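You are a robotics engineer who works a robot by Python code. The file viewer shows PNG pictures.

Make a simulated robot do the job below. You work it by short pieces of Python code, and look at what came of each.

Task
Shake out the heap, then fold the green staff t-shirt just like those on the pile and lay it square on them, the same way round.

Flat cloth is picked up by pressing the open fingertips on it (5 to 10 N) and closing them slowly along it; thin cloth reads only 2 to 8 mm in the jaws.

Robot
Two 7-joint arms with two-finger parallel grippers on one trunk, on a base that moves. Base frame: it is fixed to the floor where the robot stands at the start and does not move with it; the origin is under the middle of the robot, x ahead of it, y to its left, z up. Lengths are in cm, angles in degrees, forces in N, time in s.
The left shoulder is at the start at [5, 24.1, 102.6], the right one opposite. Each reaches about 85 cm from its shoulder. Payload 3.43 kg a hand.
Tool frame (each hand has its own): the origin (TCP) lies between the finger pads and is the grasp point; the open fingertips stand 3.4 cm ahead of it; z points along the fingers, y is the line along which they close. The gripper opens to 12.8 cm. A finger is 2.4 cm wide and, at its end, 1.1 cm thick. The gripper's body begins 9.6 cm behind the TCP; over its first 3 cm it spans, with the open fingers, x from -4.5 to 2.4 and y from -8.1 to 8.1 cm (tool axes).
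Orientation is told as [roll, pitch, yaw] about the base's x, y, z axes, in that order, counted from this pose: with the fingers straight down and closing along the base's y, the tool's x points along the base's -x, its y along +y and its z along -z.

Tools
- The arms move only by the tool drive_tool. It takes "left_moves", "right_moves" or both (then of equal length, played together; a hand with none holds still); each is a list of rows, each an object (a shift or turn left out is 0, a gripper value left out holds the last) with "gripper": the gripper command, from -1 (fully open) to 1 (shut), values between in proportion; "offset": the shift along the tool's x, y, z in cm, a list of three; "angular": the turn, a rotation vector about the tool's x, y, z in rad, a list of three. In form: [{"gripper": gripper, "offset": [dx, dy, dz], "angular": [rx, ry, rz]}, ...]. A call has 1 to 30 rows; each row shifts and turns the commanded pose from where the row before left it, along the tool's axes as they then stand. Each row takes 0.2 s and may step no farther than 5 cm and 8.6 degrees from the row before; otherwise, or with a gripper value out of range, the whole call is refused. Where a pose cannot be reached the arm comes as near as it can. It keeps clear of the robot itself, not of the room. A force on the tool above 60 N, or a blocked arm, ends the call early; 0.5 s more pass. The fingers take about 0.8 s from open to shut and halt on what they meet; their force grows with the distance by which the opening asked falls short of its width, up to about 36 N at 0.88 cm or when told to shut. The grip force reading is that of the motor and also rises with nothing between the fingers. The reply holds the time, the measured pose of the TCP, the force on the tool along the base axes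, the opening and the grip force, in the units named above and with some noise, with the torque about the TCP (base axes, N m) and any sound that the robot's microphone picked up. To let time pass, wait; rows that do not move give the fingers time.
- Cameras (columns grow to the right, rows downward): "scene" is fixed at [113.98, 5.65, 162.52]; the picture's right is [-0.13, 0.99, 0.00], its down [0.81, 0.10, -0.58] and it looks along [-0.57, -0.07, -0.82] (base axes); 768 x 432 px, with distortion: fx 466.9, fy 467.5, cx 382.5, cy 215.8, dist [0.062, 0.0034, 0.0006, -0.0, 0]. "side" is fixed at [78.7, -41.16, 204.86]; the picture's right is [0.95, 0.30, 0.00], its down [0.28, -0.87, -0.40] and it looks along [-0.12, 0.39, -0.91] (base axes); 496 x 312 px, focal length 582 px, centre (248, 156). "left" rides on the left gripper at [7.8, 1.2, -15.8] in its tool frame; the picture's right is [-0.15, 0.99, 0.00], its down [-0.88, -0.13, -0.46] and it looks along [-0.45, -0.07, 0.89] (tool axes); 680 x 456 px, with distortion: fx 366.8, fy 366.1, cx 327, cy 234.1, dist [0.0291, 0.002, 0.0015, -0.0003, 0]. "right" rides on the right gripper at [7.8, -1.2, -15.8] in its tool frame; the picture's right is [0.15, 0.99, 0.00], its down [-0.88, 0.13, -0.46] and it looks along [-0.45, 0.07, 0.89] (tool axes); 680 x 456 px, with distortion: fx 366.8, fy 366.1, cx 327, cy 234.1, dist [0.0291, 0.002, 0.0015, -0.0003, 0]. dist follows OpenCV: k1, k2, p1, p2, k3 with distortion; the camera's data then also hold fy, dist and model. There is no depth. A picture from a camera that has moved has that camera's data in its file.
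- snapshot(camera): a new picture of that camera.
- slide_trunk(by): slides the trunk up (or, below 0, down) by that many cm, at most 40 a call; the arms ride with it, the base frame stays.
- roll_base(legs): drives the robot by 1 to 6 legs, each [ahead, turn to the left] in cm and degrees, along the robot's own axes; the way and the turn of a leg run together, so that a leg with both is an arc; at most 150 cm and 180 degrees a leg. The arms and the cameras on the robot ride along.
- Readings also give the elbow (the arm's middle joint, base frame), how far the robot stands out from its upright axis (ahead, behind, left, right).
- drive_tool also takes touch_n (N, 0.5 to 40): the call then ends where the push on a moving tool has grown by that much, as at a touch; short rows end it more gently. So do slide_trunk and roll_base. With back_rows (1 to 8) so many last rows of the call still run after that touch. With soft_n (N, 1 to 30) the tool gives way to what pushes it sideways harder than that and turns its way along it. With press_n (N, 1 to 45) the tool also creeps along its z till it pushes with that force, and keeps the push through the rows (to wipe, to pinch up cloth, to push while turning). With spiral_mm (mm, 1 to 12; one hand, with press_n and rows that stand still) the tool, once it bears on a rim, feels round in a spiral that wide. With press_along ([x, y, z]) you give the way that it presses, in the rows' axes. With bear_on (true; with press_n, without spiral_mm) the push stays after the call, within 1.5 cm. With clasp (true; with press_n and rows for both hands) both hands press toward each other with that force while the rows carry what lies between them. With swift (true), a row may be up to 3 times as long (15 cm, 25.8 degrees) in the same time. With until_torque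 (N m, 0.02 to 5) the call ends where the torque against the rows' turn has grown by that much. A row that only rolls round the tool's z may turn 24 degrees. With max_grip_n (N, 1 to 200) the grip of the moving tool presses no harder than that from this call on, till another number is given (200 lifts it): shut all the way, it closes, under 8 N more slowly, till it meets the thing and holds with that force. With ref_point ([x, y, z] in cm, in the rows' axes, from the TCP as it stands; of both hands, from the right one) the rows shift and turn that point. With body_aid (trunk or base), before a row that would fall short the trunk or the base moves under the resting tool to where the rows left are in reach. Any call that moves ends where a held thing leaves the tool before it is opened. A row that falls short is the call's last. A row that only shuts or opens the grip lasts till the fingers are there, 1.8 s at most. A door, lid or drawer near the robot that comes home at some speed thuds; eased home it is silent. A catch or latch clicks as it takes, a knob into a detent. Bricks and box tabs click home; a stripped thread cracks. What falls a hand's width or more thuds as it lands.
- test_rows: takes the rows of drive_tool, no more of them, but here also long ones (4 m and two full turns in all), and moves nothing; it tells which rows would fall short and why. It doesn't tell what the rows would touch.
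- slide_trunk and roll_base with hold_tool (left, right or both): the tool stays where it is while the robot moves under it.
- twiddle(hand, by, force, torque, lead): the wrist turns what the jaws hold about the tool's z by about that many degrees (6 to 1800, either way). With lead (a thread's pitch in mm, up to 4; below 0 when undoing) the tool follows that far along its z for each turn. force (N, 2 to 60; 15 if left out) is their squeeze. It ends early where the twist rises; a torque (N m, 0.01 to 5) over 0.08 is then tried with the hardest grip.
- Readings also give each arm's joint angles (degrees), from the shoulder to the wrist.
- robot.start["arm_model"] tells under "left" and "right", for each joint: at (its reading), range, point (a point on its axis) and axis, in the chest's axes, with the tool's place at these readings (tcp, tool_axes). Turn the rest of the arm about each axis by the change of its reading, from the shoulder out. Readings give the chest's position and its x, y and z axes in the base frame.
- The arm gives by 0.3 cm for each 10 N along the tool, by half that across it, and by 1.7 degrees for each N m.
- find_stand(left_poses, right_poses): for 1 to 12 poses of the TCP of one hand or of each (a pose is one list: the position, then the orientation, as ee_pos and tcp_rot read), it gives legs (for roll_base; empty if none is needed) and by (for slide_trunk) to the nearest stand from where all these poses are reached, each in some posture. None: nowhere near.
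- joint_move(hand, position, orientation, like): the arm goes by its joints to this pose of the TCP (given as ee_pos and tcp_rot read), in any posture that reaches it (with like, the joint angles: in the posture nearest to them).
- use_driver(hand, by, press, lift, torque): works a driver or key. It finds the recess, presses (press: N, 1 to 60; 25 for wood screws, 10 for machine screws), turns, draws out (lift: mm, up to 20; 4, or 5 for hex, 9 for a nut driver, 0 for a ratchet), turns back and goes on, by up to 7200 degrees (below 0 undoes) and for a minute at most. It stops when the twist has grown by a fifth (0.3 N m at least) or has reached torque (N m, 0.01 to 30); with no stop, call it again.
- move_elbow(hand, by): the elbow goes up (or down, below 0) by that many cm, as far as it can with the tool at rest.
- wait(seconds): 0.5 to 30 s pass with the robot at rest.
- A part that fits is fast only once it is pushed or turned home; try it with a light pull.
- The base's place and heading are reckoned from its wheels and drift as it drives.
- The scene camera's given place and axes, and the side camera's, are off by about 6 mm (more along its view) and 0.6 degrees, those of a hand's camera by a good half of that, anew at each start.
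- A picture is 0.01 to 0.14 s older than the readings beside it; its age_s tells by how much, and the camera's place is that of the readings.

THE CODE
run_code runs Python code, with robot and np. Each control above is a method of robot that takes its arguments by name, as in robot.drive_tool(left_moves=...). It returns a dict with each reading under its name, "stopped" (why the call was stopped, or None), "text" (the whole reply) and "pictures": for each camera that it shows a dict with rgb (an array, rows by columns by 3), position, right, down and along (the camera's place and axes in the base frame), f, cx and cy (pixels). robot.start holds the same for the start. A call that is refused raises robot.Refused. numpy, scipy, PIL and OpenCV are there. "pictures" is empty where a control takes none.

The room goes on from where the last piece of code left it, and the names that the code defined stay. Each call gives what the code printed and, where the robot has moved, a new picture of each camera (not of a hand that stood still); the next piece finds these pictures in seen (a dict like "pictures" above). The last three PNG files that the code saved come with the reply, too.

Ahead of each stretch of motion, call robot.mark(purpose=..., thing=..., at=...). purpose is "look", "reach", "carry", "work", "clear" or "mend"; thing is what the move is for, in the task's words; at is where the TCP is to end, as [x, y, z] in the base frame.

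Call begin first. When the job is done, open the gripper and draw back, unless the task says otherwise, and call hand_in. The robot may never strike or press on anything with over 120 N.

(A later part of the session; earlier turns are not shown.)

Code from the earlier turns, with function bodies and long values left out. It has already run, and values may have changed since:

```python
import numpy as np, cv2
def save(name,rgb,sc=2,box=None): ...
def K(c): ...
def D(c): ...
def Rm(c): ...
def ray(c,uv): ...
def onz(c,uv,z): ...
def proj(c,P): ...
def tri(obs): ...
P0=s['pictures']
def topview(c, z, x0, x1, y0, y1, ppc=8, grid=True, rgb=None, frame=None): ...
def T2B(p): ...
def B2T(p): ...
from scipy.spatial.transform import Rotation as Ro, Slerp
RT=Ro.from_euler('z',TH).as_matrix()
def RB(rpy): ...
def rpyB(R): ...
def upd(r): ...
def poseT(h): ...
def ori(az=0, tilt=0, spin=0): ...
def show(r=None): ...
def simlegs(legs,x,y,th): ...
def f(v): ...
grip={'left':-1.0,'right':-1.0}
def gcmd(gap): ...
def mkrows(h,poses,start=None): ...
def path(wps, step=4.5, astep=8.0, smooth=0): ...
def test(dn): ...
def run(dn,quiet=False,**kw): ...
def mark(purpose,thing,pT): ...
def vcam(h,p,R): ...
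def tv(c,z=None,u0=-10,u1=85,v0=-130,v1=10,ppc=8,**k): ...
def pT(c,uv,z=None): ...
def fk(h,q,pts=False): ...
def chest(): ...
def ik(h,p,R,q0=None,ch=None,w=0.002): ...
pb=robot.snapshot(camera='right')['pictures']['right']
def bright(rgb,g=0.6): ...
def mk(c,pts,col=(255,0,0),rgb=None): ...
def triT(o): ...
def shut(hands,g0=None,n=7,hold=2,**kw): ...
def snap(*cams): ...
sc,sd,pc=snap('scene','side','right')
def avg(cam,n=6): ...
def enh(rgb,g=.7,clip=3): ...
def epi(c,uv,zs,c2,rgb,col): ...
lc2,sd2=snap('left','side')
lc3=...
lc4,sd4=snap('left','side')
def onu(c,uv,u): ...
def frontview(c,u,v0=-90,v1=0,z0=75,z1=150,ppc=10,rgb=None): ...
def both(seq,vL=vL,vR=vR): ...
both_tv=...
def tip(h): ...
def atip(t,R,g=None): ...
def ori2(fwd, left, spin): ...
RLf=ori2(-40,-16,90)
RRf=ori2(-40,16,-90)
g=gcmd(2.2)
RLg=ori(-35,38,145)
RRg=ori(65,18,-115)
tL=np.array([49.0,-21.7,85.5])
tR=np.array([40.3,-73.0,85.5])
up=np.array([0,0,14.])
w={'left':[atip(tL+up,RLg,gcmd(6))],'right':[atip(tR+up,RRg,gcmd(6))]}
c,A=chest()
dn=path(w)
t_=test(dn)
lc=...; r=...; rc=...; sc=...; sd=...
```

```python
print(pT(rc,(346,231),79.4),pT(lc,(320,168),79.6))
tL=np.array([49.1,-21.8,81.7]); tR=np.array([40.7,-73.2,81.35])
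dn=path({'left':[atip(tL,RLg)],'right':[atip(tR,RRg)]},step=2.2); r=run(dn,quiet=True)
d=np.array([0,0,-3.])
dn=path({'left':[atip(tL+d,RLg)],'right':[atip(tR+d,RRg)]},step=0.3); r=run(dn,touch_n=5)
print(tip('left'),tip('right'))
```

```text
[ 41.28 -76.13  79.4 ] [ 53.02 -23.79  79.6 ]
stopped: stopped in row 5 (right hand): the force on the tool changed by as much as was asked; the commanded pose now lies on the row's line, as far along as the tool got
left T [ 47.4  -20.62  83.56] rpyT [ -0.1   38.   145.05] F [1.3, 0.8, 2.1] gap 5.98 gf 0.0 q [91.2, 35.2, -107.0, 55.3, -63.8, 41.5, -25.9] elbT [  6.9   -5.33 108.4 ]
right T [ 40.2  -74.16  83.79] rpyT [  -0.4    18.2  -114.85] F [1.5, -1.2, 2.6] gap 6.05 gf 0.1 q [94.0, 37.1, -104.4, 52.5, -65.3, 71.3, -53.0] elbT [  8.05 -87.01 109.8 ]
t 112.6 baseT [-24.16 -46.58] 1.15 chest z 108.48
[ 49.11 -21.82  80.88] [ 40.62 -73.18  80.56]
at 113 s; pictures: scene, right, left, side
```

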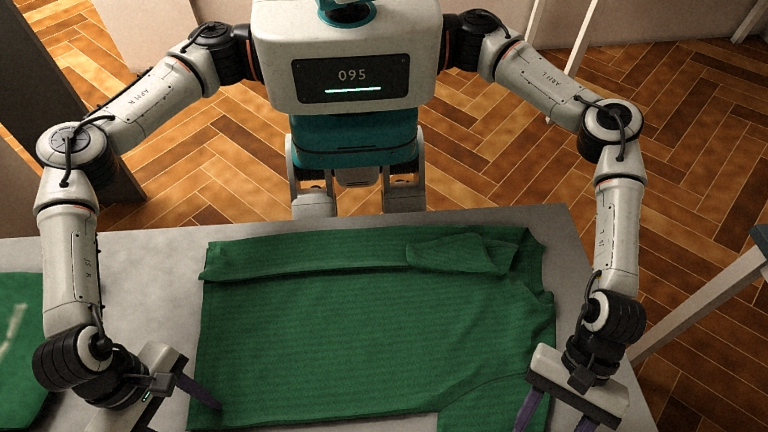

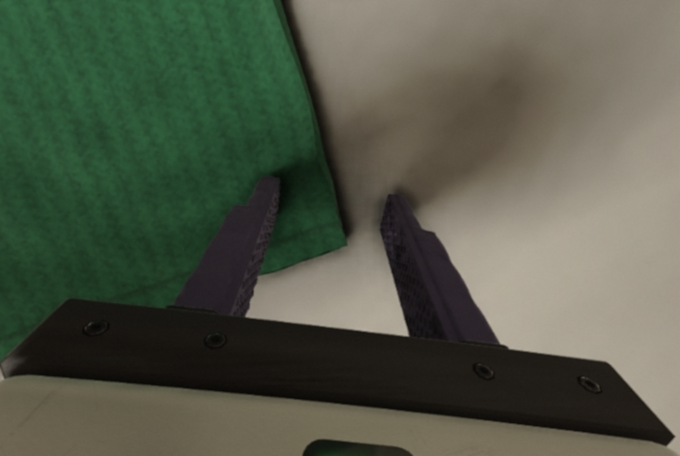

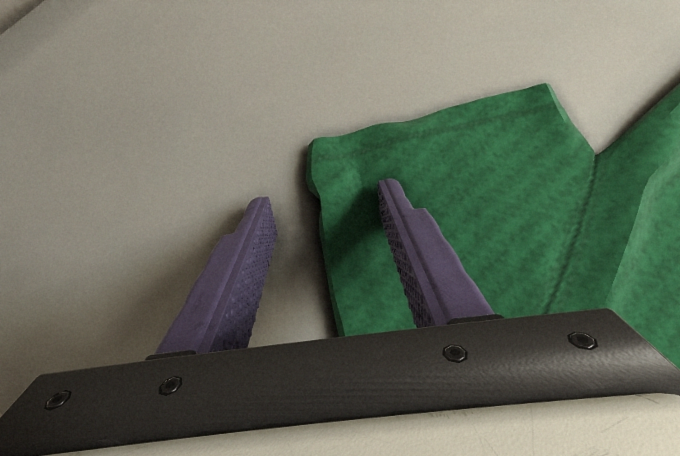

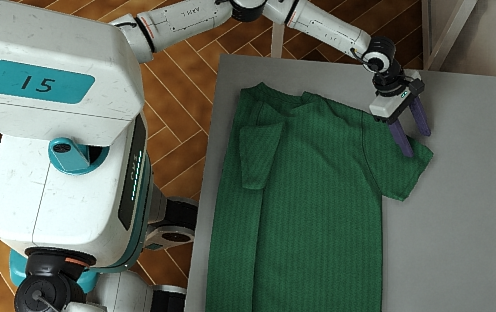

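```python
def pinch(shift,press=7,n=10,pre=3):
    rows={}
    for h,sh in shift.items():
        g0=grip[h]; sh=np.array(sh,float)
        rows[h+'_moves']=[{'gripper':g0}]*pre+[{'gripper':float(g),'offset':[float(x) for x in sh/n]} for g in np.linspace(g0,1,n+1)[1:]]+[{'gripper':1.0}]
    r=upd(robot.drive_tool(**rows,press_n=press))
    for h in shift: grip[h]=1.0
    show(r); return r
mark('work','pinch the far side of the green staff t-shirt',poseT('left')[0])
r=pinch({'left':[0,-0.3,0],'right':[0,-1.6,0]})
print(tip('left'),tip('right')); print(r['text'][:300])
```

```text
stopped: None
left T [ 47.87 -20.8   83.51] rpyT [  0.4   38.2  145.15] F [-1.0, -0.9, 8.0] gap 0.7 gf 4.2 q [90.0, 33.7, -105.6, 52.1, -62.6, 42.6, -28.1] elbT [  7.37  -6.04 108.  ]
right T [ 38.83 -73.36  83.78] rpyT [   0.3    18.1  -115.15] F [3.9, 0.2, 6.2] gap 0.28 gf 28.9 q [95.0, 40.0, -105.2, 60.1, -67.3, 68.9, -48.1] elbT [  7.17 -88.36 110.2 ]
t 115.7 baseT [-24.16 -46.58] 1.15 chest z 108.5
[ 49.58 -22.02  80.84] [ 39.3  -72.41  80.55]
t: 115.7
left_ee_pos: [97.37, 27.37, 83.51]
left_tcp_rot: [0.4, 38.2, 157.0]
left_wrist_force: [-1.0, -0.9, 8.0]
left_wrist_torque: [-0.62, -0.18, -0.09]
left_finger_gap: 0.7
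left_finger_force: 4.2
left_joint angles: [90.0, 33.7, -105.6, 52.1, -62.6, 42.6, -28.1]
left_elbow: [54.7, 33.5, 108.0]
righ
at 116 s; pictures: scene, right, left, side
```

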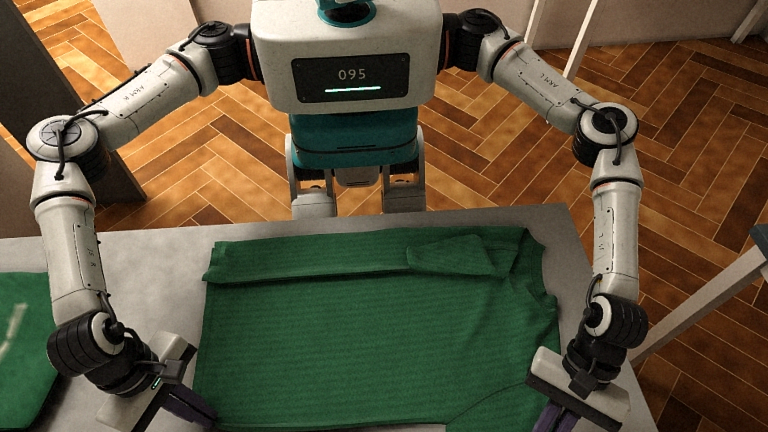

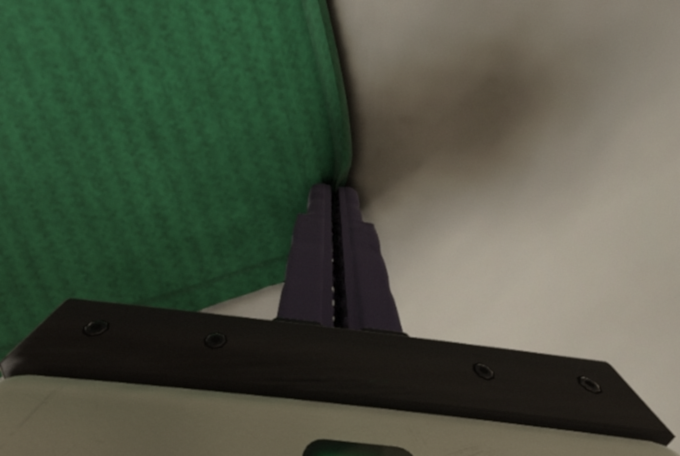

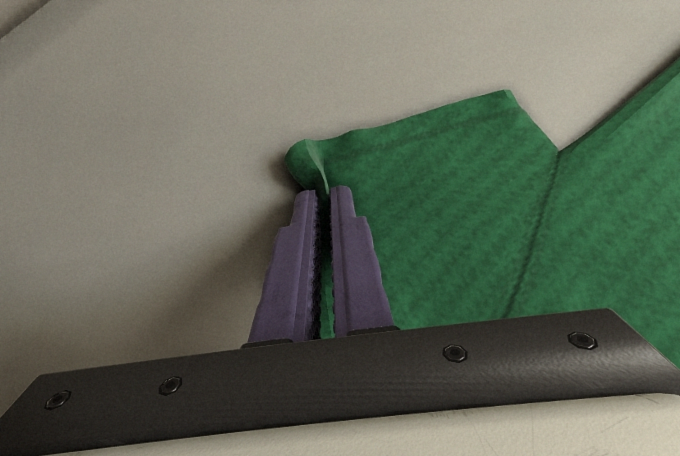

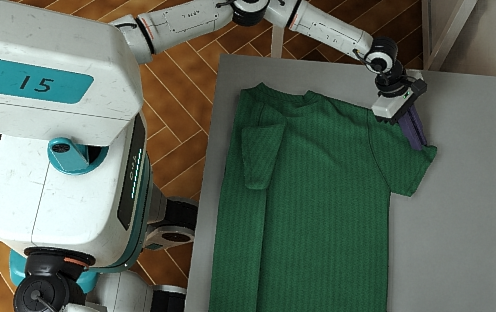

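```python
sc,sd=snap('scene','side'); both_tv(sc,sd,z=79.5,u0=-5,u1=58,v0=-85,v1=0,ppc=14)
```

```text
at 116 s; pictures: a.png, b.png
```

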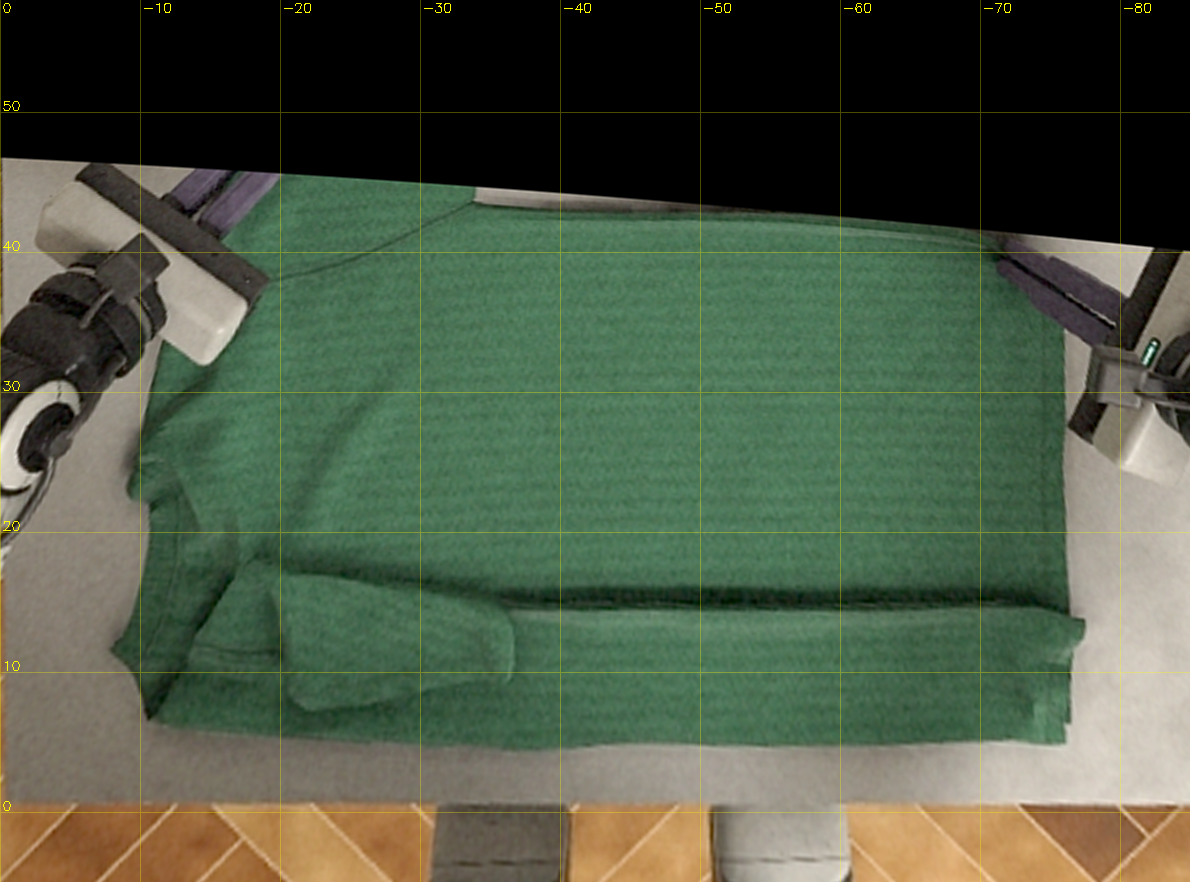

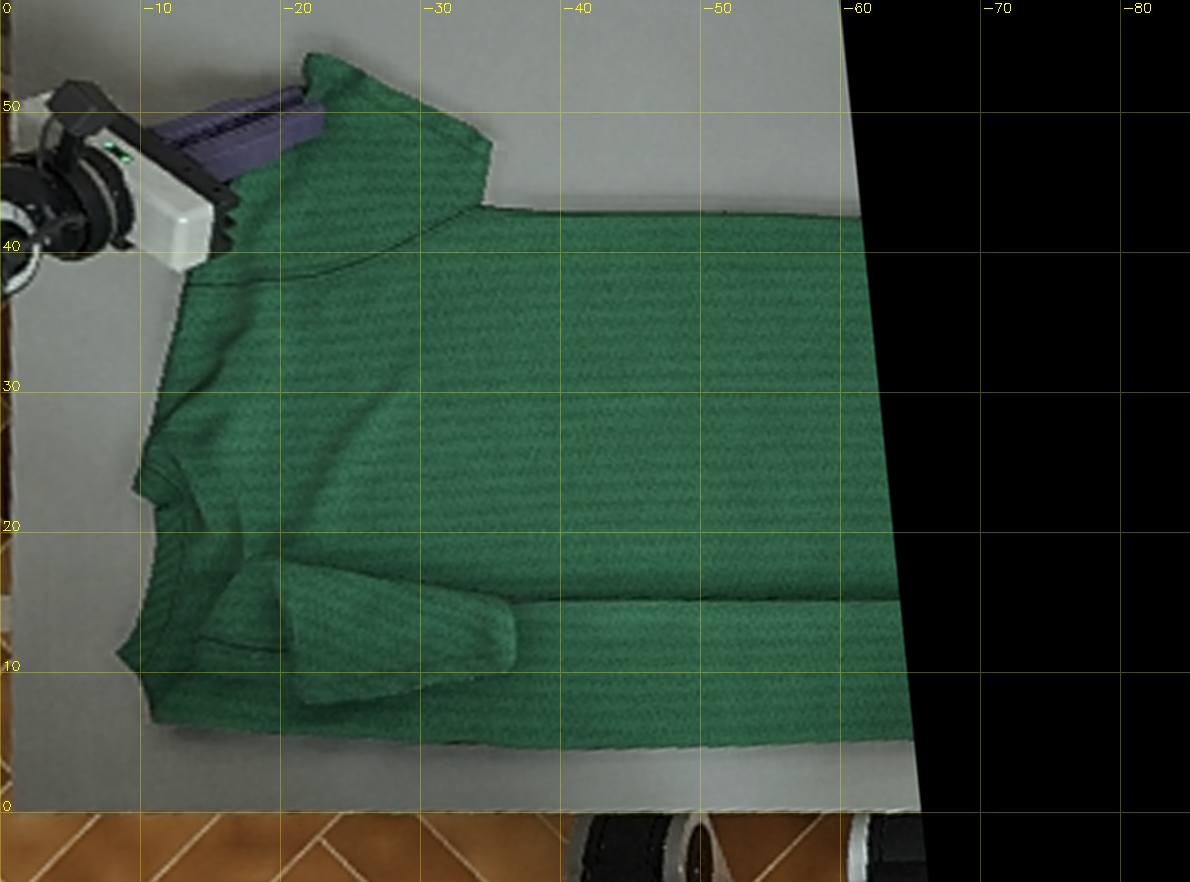

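```python
def slerp(A,B,t): return A@Ro.from_rotvec(Ro.from_matrix(A.T@B).as_rotvec()*t).as_matrix()
RLe=ori(-55,30,35); RRe=ori(25,32,-65)
RL0,RR0=poseT('left')[1],poseT('right')[1]
dl=[atip([50.3,-21.9,81.6],RL0,1.0),atip([51.0,-21.8,83.0],RL0,1.0)]; dr=[atip([39.3,-72.4,81.0],RR0,1.0),atip([39.2,-72.4,81.6],RR0,1.0)]
N=17
for k in range(1,N+1):
    t=k/N; th=np.radians(8+172*t)
    dl.append(atip([33.4+17.6*np.cos(th),-21.8,81+3.0*t+14*np.sin(th)],slerp(RL0,RLe,t),1.0))
    dr.append(atip([33.1+6.1*np.cos(th),-72.5,80.9+1.2*t+4.6*np.sin(th)],slerp(RR0,RRe,t),1.0))
dn={'left':dl,'right':dr}; t_=test(dn)
if 'every row' in t_['text']:
    mark('work','fold the far side of the green staff t-shirt',dl[-1][0]); r=run(dn)
    sc,sd=snap('scene','side'); both_tv(sc,sd,z=79.8,u0=-5,u1=48,v0=-85,v1=0,ppc=14)
```

```text
19 rows: every row is in reach
stopped: None
left T [ 14.87 -20.35  86.33] rpyT [-29.6   -0.3   35.05] F [0.9, -1.2, 0.1] gap 0.32 gf 34.2 q [99.4, 84.3, -103.3, 129.7, -85.8, 57.3, -102.9] elbT [-14.82   8.52 108.8 ]
right T [ 25.37 -73.27  84.43] rpyT [ 31.9    0.2  -64.95] F [0.6, 2.1, 1.1] gap 0.28 gf 28.6 q [103.5, 73.1, -113.3, 121.0, -107.6, 50.4, -59.7] elbT [ -6.89 -99.3  110.2 ]
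t 120.1 baseT [-24.16 -46.58] 1.15 chest z 108.45
at 120 s; pictures: scene, right, left, side, a.png, b.png
```

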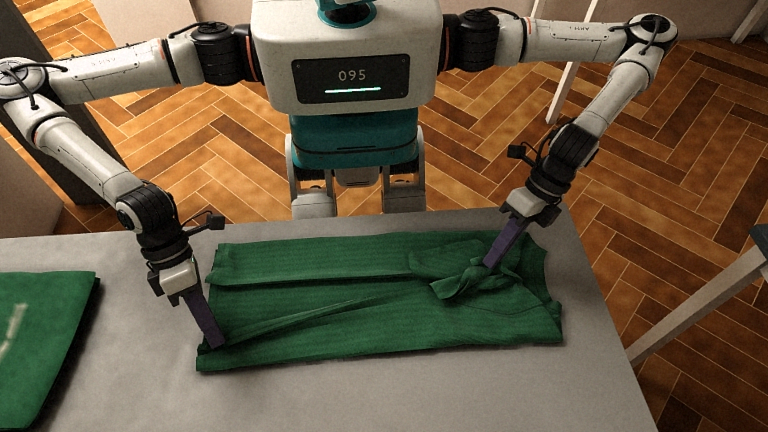

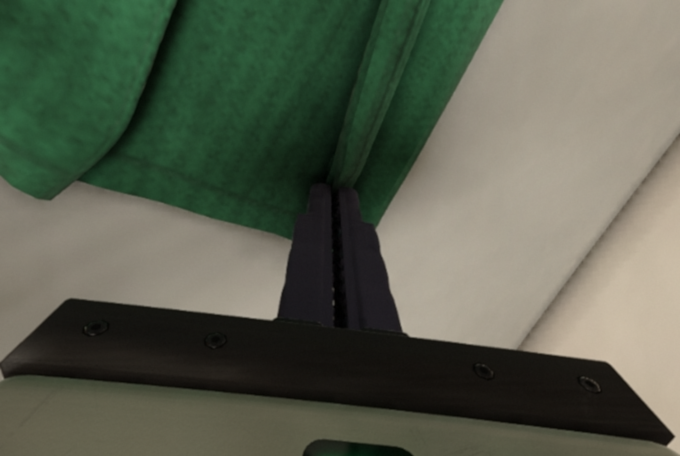

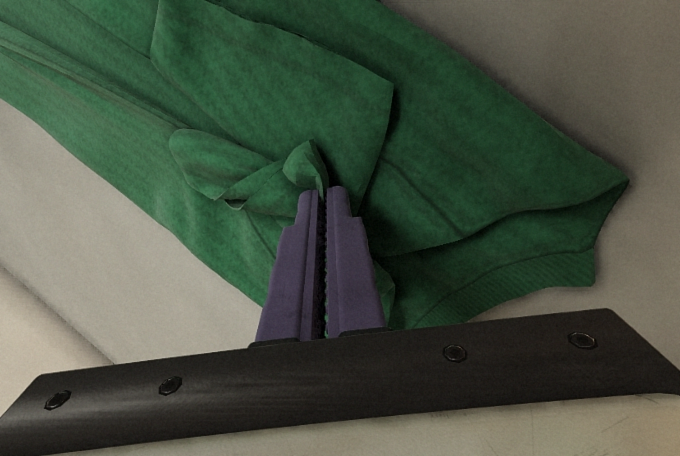

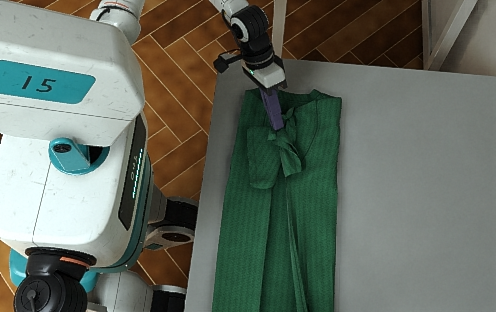

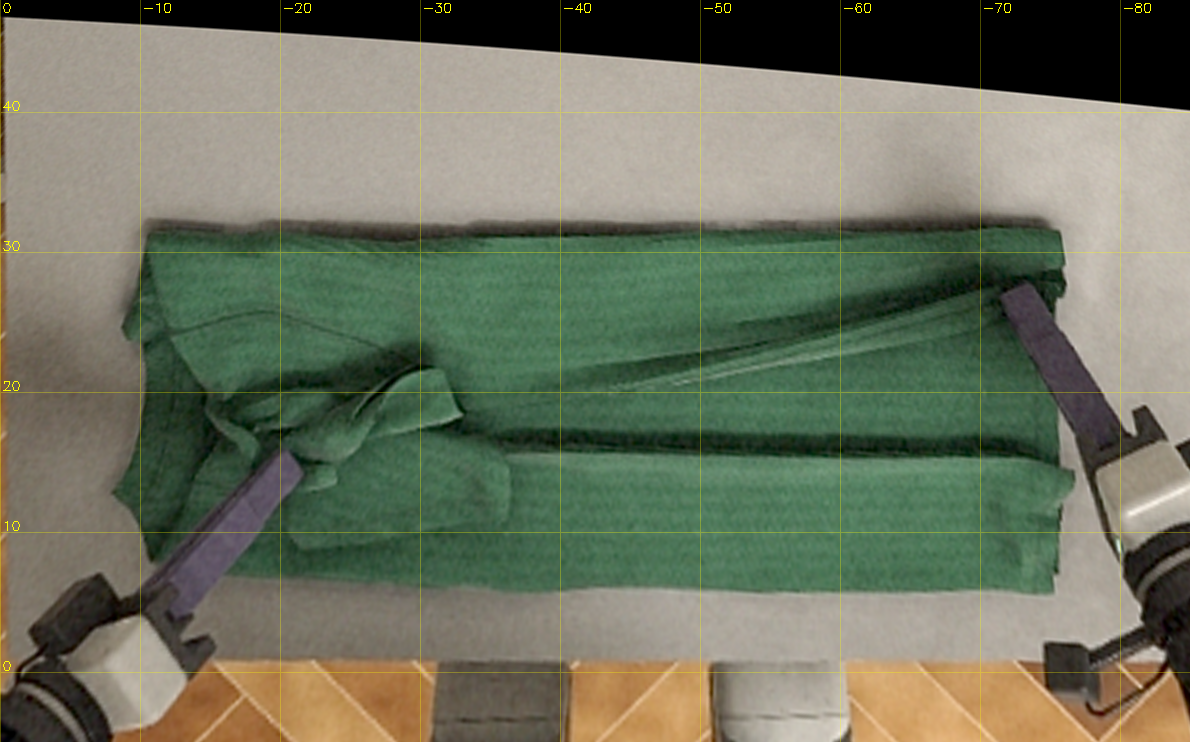

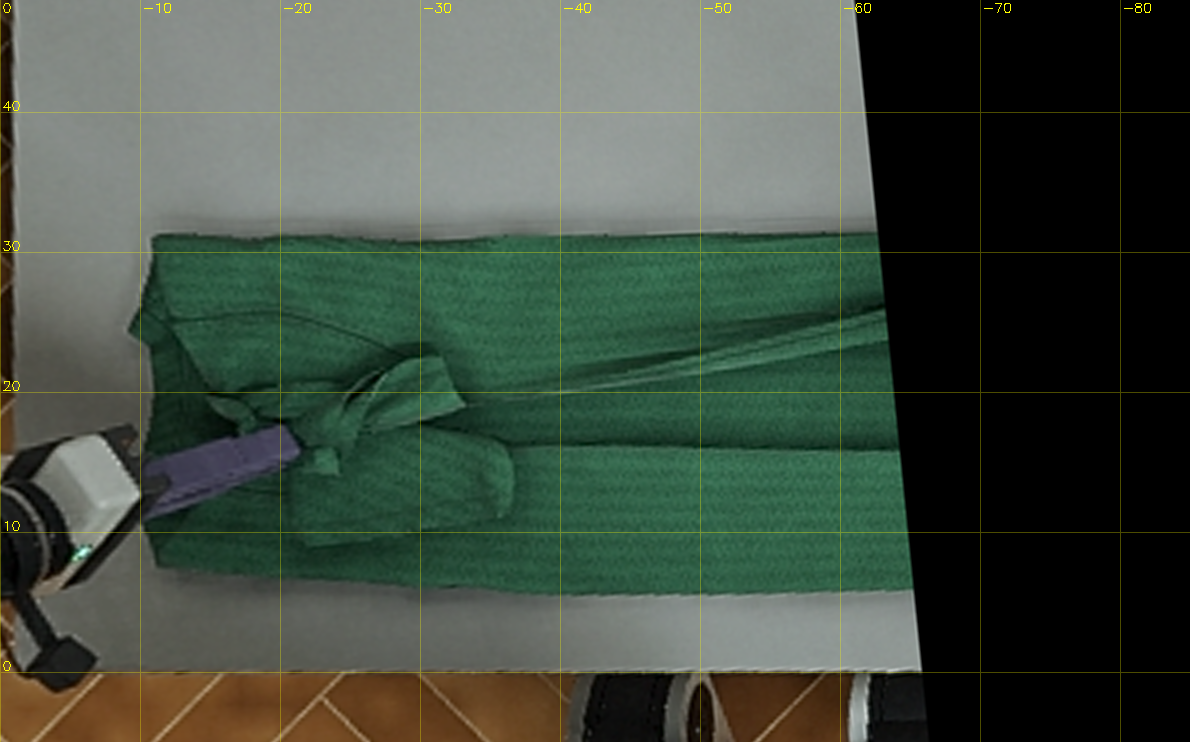

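```python
P=[('pb',pb),('pc',pc),('lc2',lc2),('lc3',lc3),('lc4',lc4)]
ims=[tv(c,82.3,5,45,-138,-92,12,rgb=bright(c['rgb'],.75)) for n,c in P]+[tv(P0['scene'],82.3,5,45,-138,-92,12,rgb=bright(P0['scene']['rgb'],.75))]
save('a.png',np.vstack([np.hstack(ims[:3]),np.hstack(ims[3:])]),1)
```

```text
at 120 s; pictures: a.png
```

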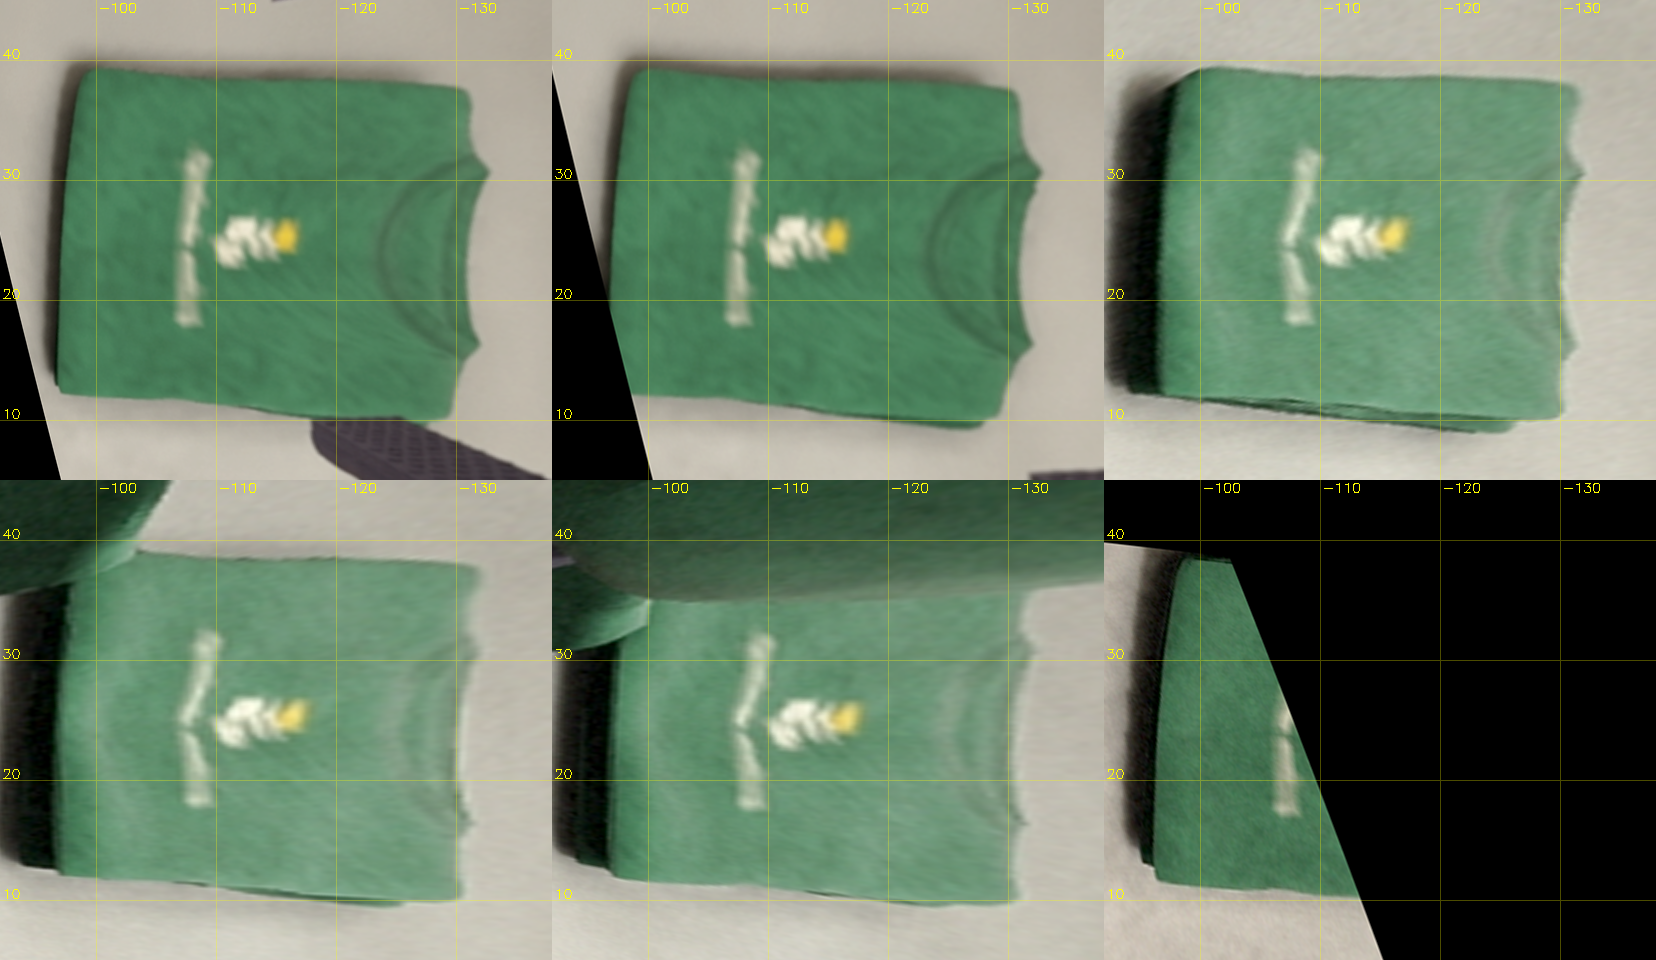

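```python
RLm=ori(-45,22,60); RRm=ori(35,15,-80); RLe=ori(-50,30,45); RRe=ori(20,30,-72)
w={'left':[atip([24,-22.6,92],RLe),atip([33,-23.2,95],RLm),atip([26,-23.2,91.5],RLe),atip([19.3,-23.0,83.8],RLe)],
   'right':[atip([30.5,-72.3,84],RRe),atip([34.5,-72.2,84.5],RRm),atip([32,-72.2,84],RRe),atip([29.8,-72.2,81.9],RRe)]}
dn=path(w,step=3,smooth=1); t_=test(dn)
if 'every row' in t_['text']:
    mark('mend','far side fold of the green staff t-shirt',w['left'][-1][0]); r=run(dn)
    sc,sd=snap('scene','side'); both_tv(sc,sd,z=79.8,u0=-5,u1=48,v0=-85,v1=0,ppc=14)
```

```text
15 rows: every row is in reach
stopped: None
left T [ 18.19 -21.7   86.79] rpyT [-29.9    2.6   44.15] F [2.6, -0.2, -1.0] gap 0.28 gf 33.8 q [101.3, 77.5, -105.2, 125.8, -88.3, 55.2, -89.1] elbT [-11.29   7.78 109.7 ]
right T [ 28.24 -72.82  84.91] rpyT [ 29.8    1.4  -71.55] F [-0.3, 0.4, -0.9] gap 0.28 gf 28.2 q [103.2, 66.5, -111.8, 115.0, -106.2, 53.3, -52.3] elbT [ -3.72 -97.82 111.1 ]
t 123.7 baseT [-24.16 -46.58] 1.15 chest z 108.57
at 124 s; pictures: scene, right, left, side, a.png, b.png
```

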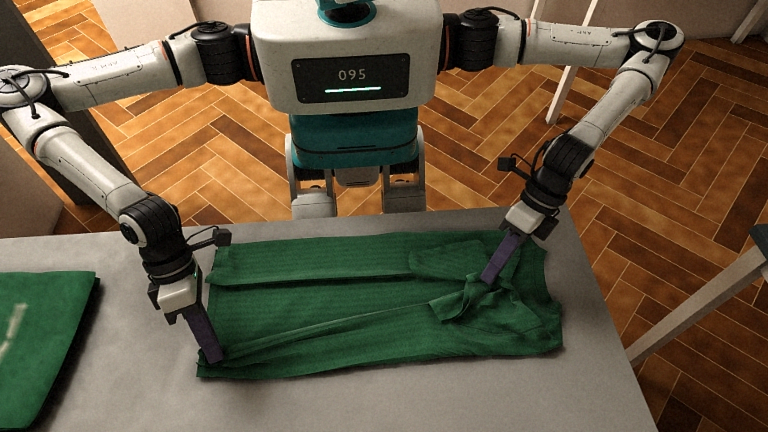

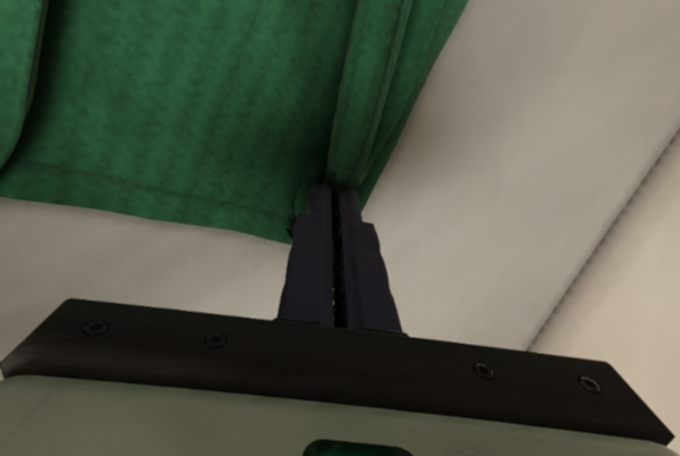

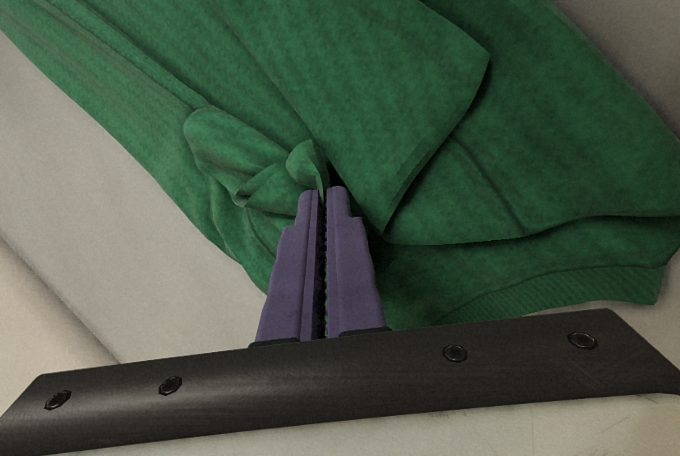

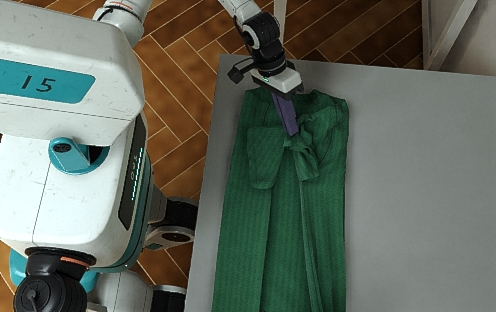

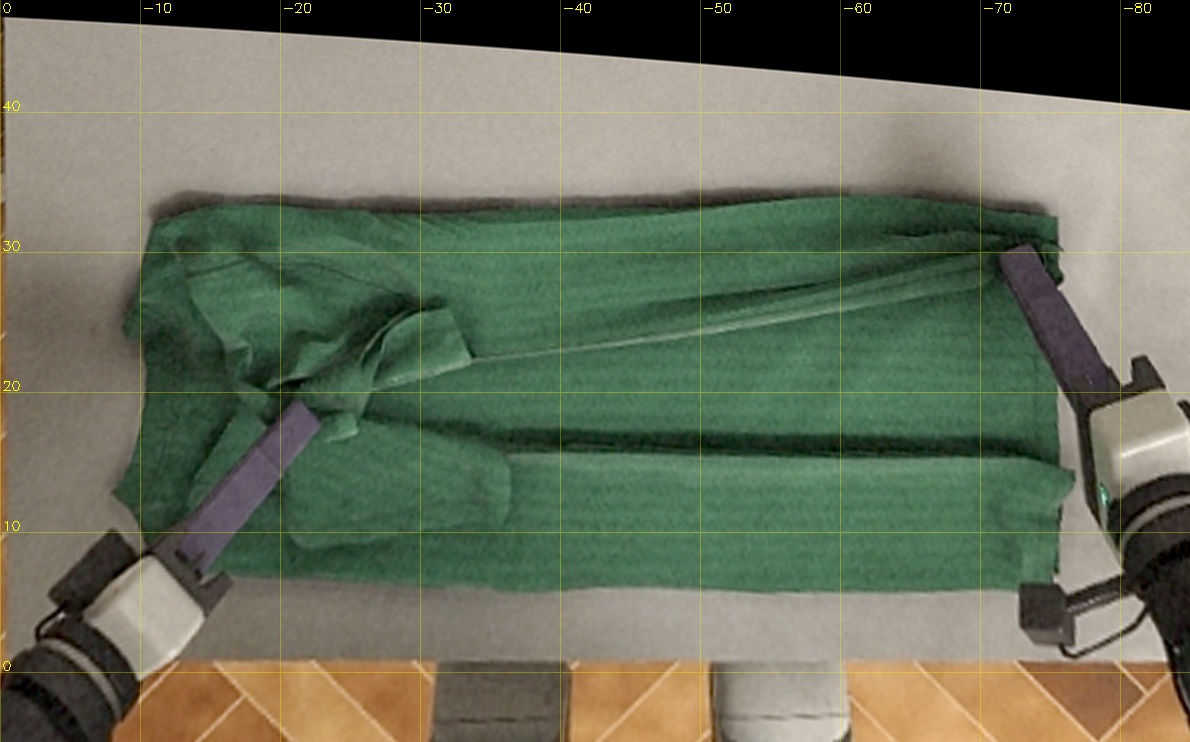

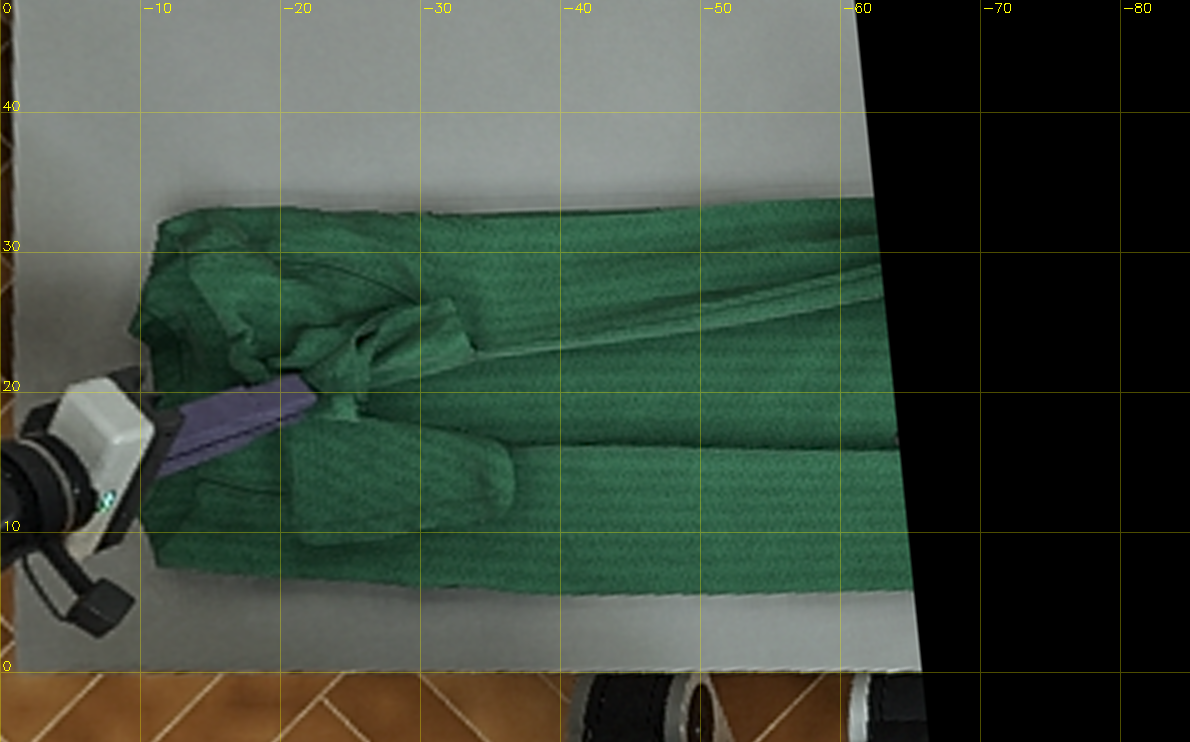

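```python
g=gcmd(2.6); RL1,RR1=poseT('left')[1],poseT('right')[1]
dr=[atip([28.7,-72.2,82.0],RR1,1.0),atip([28.7,-72.2,82.1],RR1,g)]
r=run({'right':dr},quiet=True)
dr=[atip(t,RR1,g) for t in ([27.6,-72.3,82.3],[26.2,-72.5,82.6],[24.6,-72.9,83.1],[23,-73.5,84.2],[22,-74.5,86.5],[22,-75.5,89.5])]
dl=[atip(t,RL1,1.0) for t in ([19.3,-23,83.8],[19.2,-23,83.8],[18.8,-22.9,83.9],[18.3,-22.8,83.9],[17.8,-22.7,84.0],[17.5,-22.6,84.0])]
mark('clear','far side of the green staff t-shirt',dr[-1][0])
r=run({'left':dl,'right':dr},quiet=True)
r=run({'left':[atip([17.5,-22.6,84.0],RL1,g)]},quiet=True)
dl=[atip(t,RL1,g) for t in ([16.5,-22,84.3],[15.2,-21.2,84.7],[13.8,-20.3,85.5],[13,-19.5,87.5],[13,-19,90.5],[14,-19,94])]
r=run({'left':dl})
sc,sd=snap('scene','side'); both_tv(sc,sd,z=79.8,u0=-5,u1=48,v0=-85,v1=0,ppc=14)
```

```text
stopped: None
left T [ 12.79 -17.77  97.03] rpyT [-29.9    2.6   44.15] F [1.1, 2.2, -1.7] gap 2.59 gf 0.1 q [110.0, 89.6, -90.1, 130.2, -72.1, 75.3, -94.0] elbT [-17.81   8.85 109.3 ]
right T [ 20.43 -76.06  92.43] rpyT [ 29.8    1.4  -71.55] F [-0.6, 0.7, -1.1] gap 2.59 gf 0.0 q [111.6, 83.4, -103.2, 129.6, -96.7, 68.2, -58.5] elbT [ -12.22 -100.84  110.2 ]
t 129.3 baseT [-24.16 -46.58] 1.15 chest z 108.56
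at 129 s; pictures: scene, right, left, side, a.png, b.png
```

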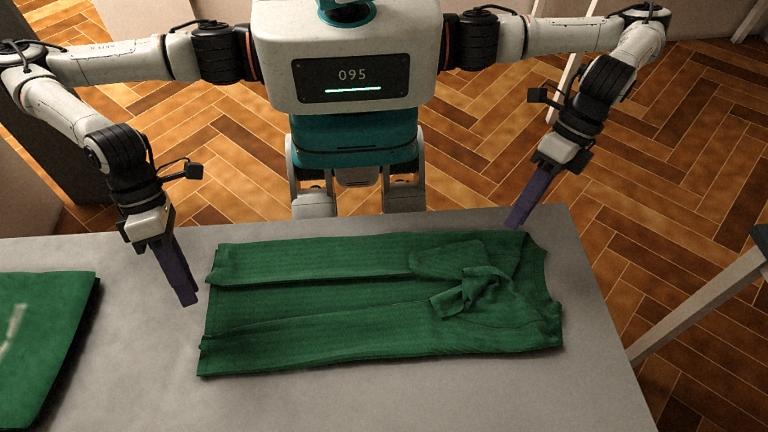

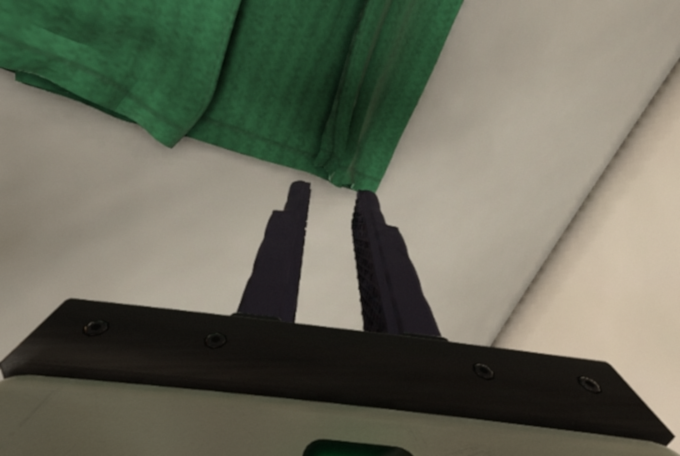

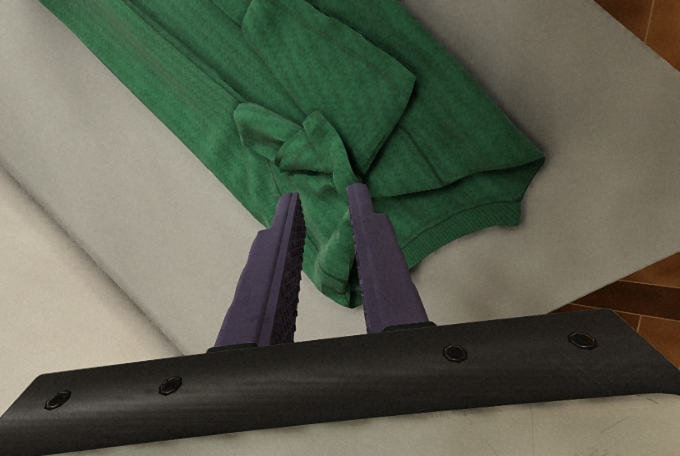

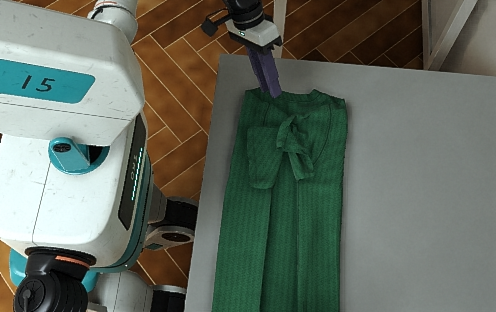

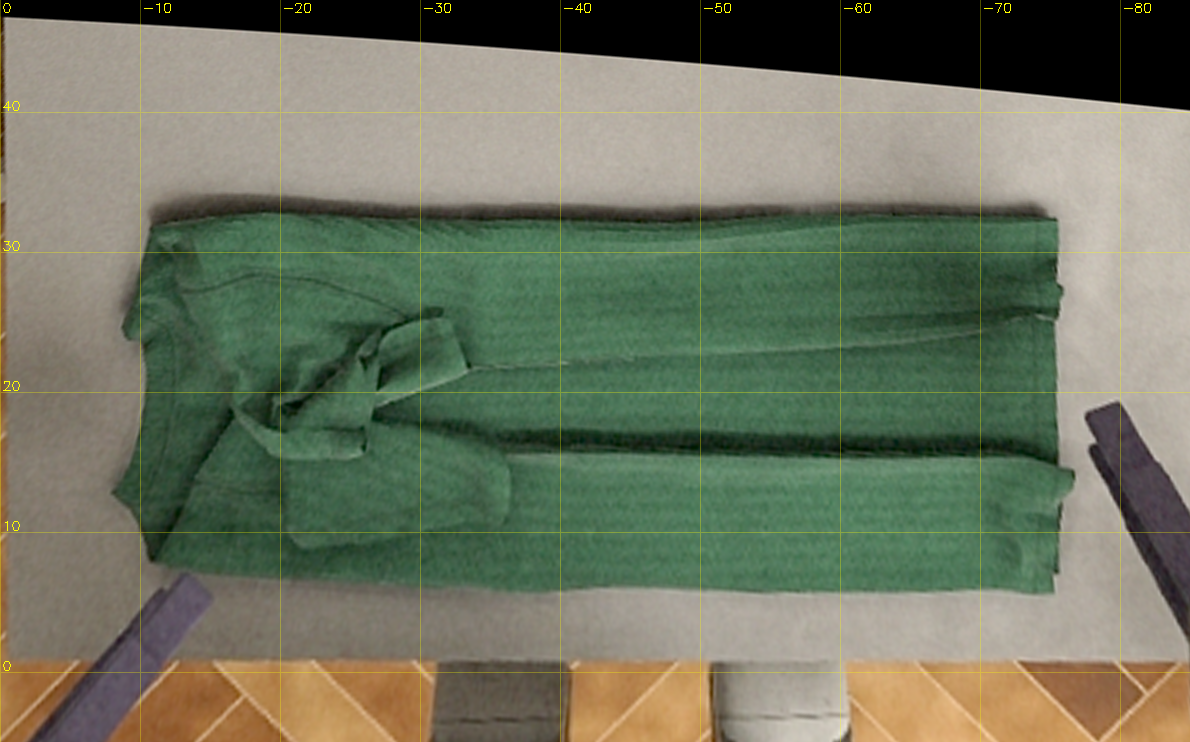

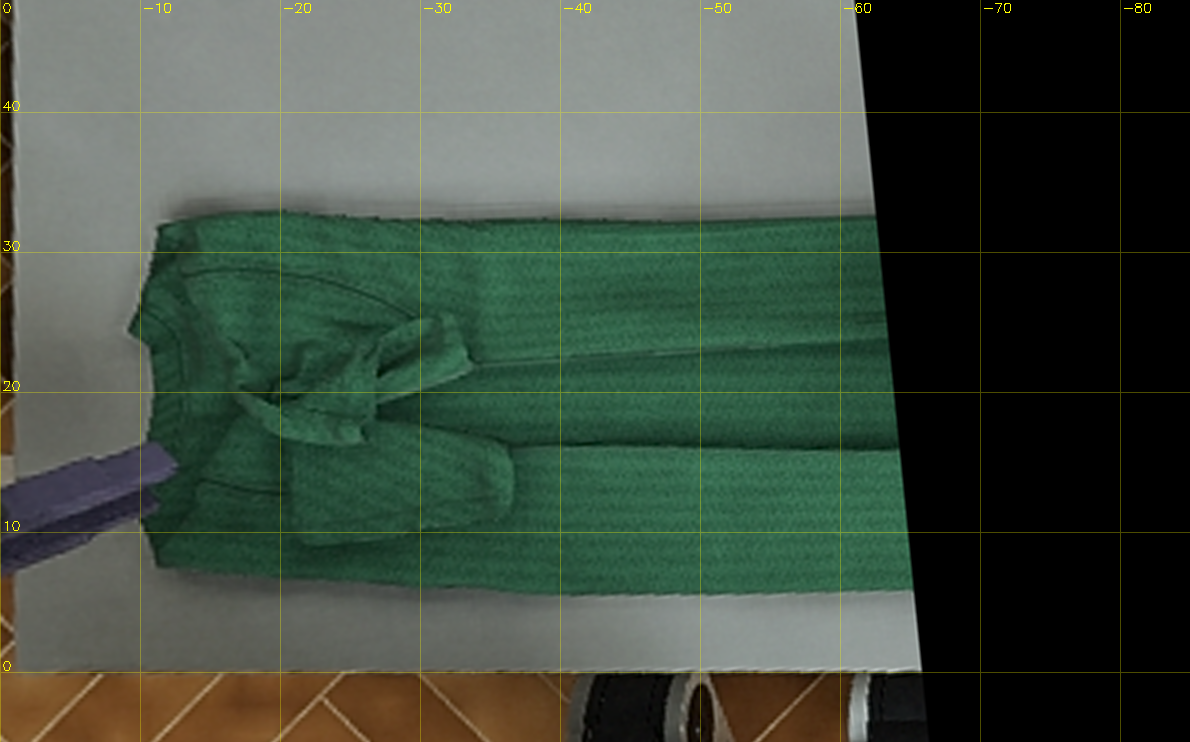

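```python
def tq(h,t,R):
    p=atip(t,R)[0]; cur=poseT(h); mid=(cur[0]+p)/2; mid[2]=max(cur[0][2],p[2])
    r=robot.test_rows(**{h+'_moves':mkrows(h,[(p,R,0.)])}); return r['text']
for v in (-12,-20,-28,-35):
    for tl in (0,20):
        print('R',v,tl,tq('right',[10.3,v,90],ori(0,tl,0))[:230])
def pB(t,R): 
    p=atip(t,R)[0]; return [float(x) for x in T2B(p)]+[float(x) for x in rpyB(RT@R)]
print(robot.find_stand(left_poses=[pB([29.3,-12,80.3],ori(0,0,180))],right_poses=[pB([10.3,-12,80.3],ori(0,10,0))])['text'])
```

```text
R -12 0 right hand would fall short: row 1 (row 1: the arm would meet the robot's body; short by 15.0 cm and 18.0 degrees; no clear posture reaches the last pose from here; with body_aid the robot looks for a place from which the rows are
R -12 20 right hand would fall short: row 1 (row 1: the arm would meet the robot's body; short by 17.1 cm and 20.0 degrees; no clear posture reaches the last pose from here; with body_aid the robot looks for a place from which the rows are
R -20 0 right hand would fall short: row 1 (row 1: the arm would meet the robot's body; short by 7.9 cm and 10.0 degrees; no clear posture reaches the last pose from here; it does with the tool turned by [29.0, 6.0, 0.0] degrees about the
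R -20 20 right hand would fall short: row 1 (row 1: the arm would meet the robot's body; short by 9.5 cm and 12.0 degrees; no clear posture reaches the last pose from here; it does with the tool turned by [28.0, 6.0, 10.0] degrees about th
R -28 0 right hand would fall short: row 1 (row 1: the arm would meet the robot's body; short by 0.9 cm and 1.0 degrees; no clear posture reaches the last pose from here; it does with the tool turned by [8.0, 13.0, 0.0] degrees about the 
R -28 20 right hand would fall short: row 1 (row 1: the arm would meet the robot's body; short by 2.5 cm and 4.0 degrees; no clear posture reaches the last pose from here; it does with the tool turned by [8.0, 12.0, 4.0] degrees about the 
R -35 0 every row is in reach
R -35 20 every row is in reach
legs: [[0.0, -90.0], [-22.5, 0.0], [0.0, 90.0]]
by: 0.0
at 129 s; pictures: scene, side
```

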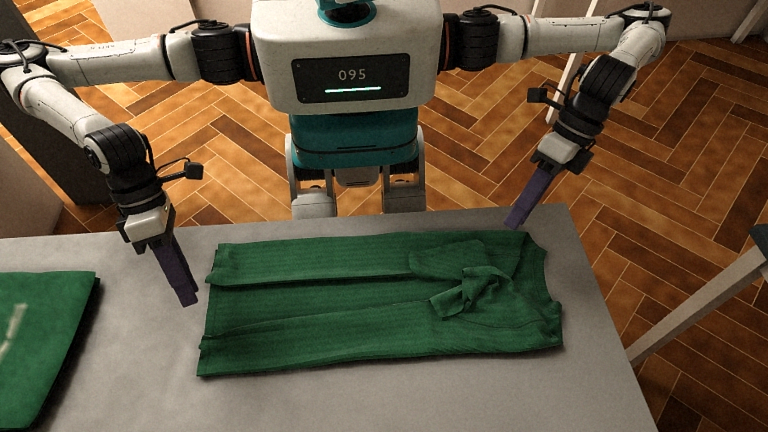

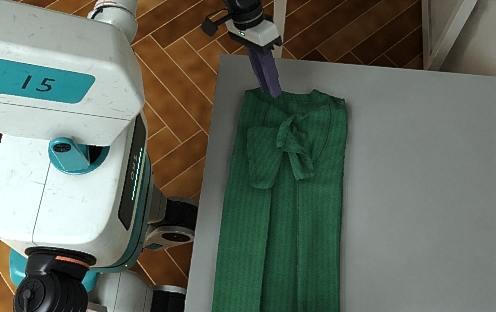

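```python
RLg=ori(0,14,180); RRg=ori(0,6,0)
tL=np.array([29.4,-11.8,87.]); tR=np.array([10.0,-11.2,87.])
mark('reach','shoulders of the green staff t-shirt',atip(tR,RRg)[0])
r=robot.roll_base(legs=[[0,25]]); show(r)
print(ik('left',atip(tL-[0,0,6.5],RLg)[0],RLg),ik('right',atip(tR-[0,0,6.5],RRg)[0],RRg))
w={'left':[atip([24,-8,94],ori(-10,16,140),gcmd(7.2)),atip(tL,RLg,gcmd(7.2))],'right':[atip([17,-32,91],ori(30,15,-20),gcmd(7.2)),atip(tR,RRg,gcmd(7.2))]}
dn=path(w,smooth=2); t_=test(dn)
```

```text
stopped: None
left T [-3.05 -4.88 97.  ] rpyT [-29.9    2.6   69.65] F [-0.9, 3.0, 1.1] gap 2.59 gf 0.1 q [109.8, 89.6, -90.1, 130.2, -72.1, 75.2, -94.0] elbT [-42.12   5.98 109.3 ]
right T [ 28.91 -54.15  92.4 ] rpyT [ 29.8    1.4  -46.05] F [0.0, 0.6, -1.1] gap 2.59 gf 0.1 q [111.5, 83.3, -103.2, 129.6, -96.8, 68.2, -58.5] elbT [ 10.16 -90.62 110.2 ]
t 131.1 baseT [-23.25 -46.43] 26.55 chest z 108.56
(array([  94.74,   15.25, -102.75,   63.34,  -85.8 ,   68.74,   21.5 ]), np.float64(0.0022733565618123816)) (array([ 88.34, -21.  , -90.22,  53.31, -97.4 ,  89.93, -78.95]), np.float64(0.2738347059446771))
15 rows: left hand would fall short: row 15 (row 15: the arm would meet the other arm; short by 0.7 cm and 3.0 degrees; another posture of the arm reaches the last pose; with body_aid the robot looks for a place from which the rows are in reach)
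right hand would fall short: row 15 (row 15: the arm would meet the robot's body; short by 2.4 cm and 2.0 degrees; no clear posture reaches the last pose from here; it does with the tool turned by [8.0, 13.0, 1.0] degrees about the base axes; with body_aid the robot looks for a place from which the rows are in reach)
at 131 s; pictures: scene, right, left, side
```

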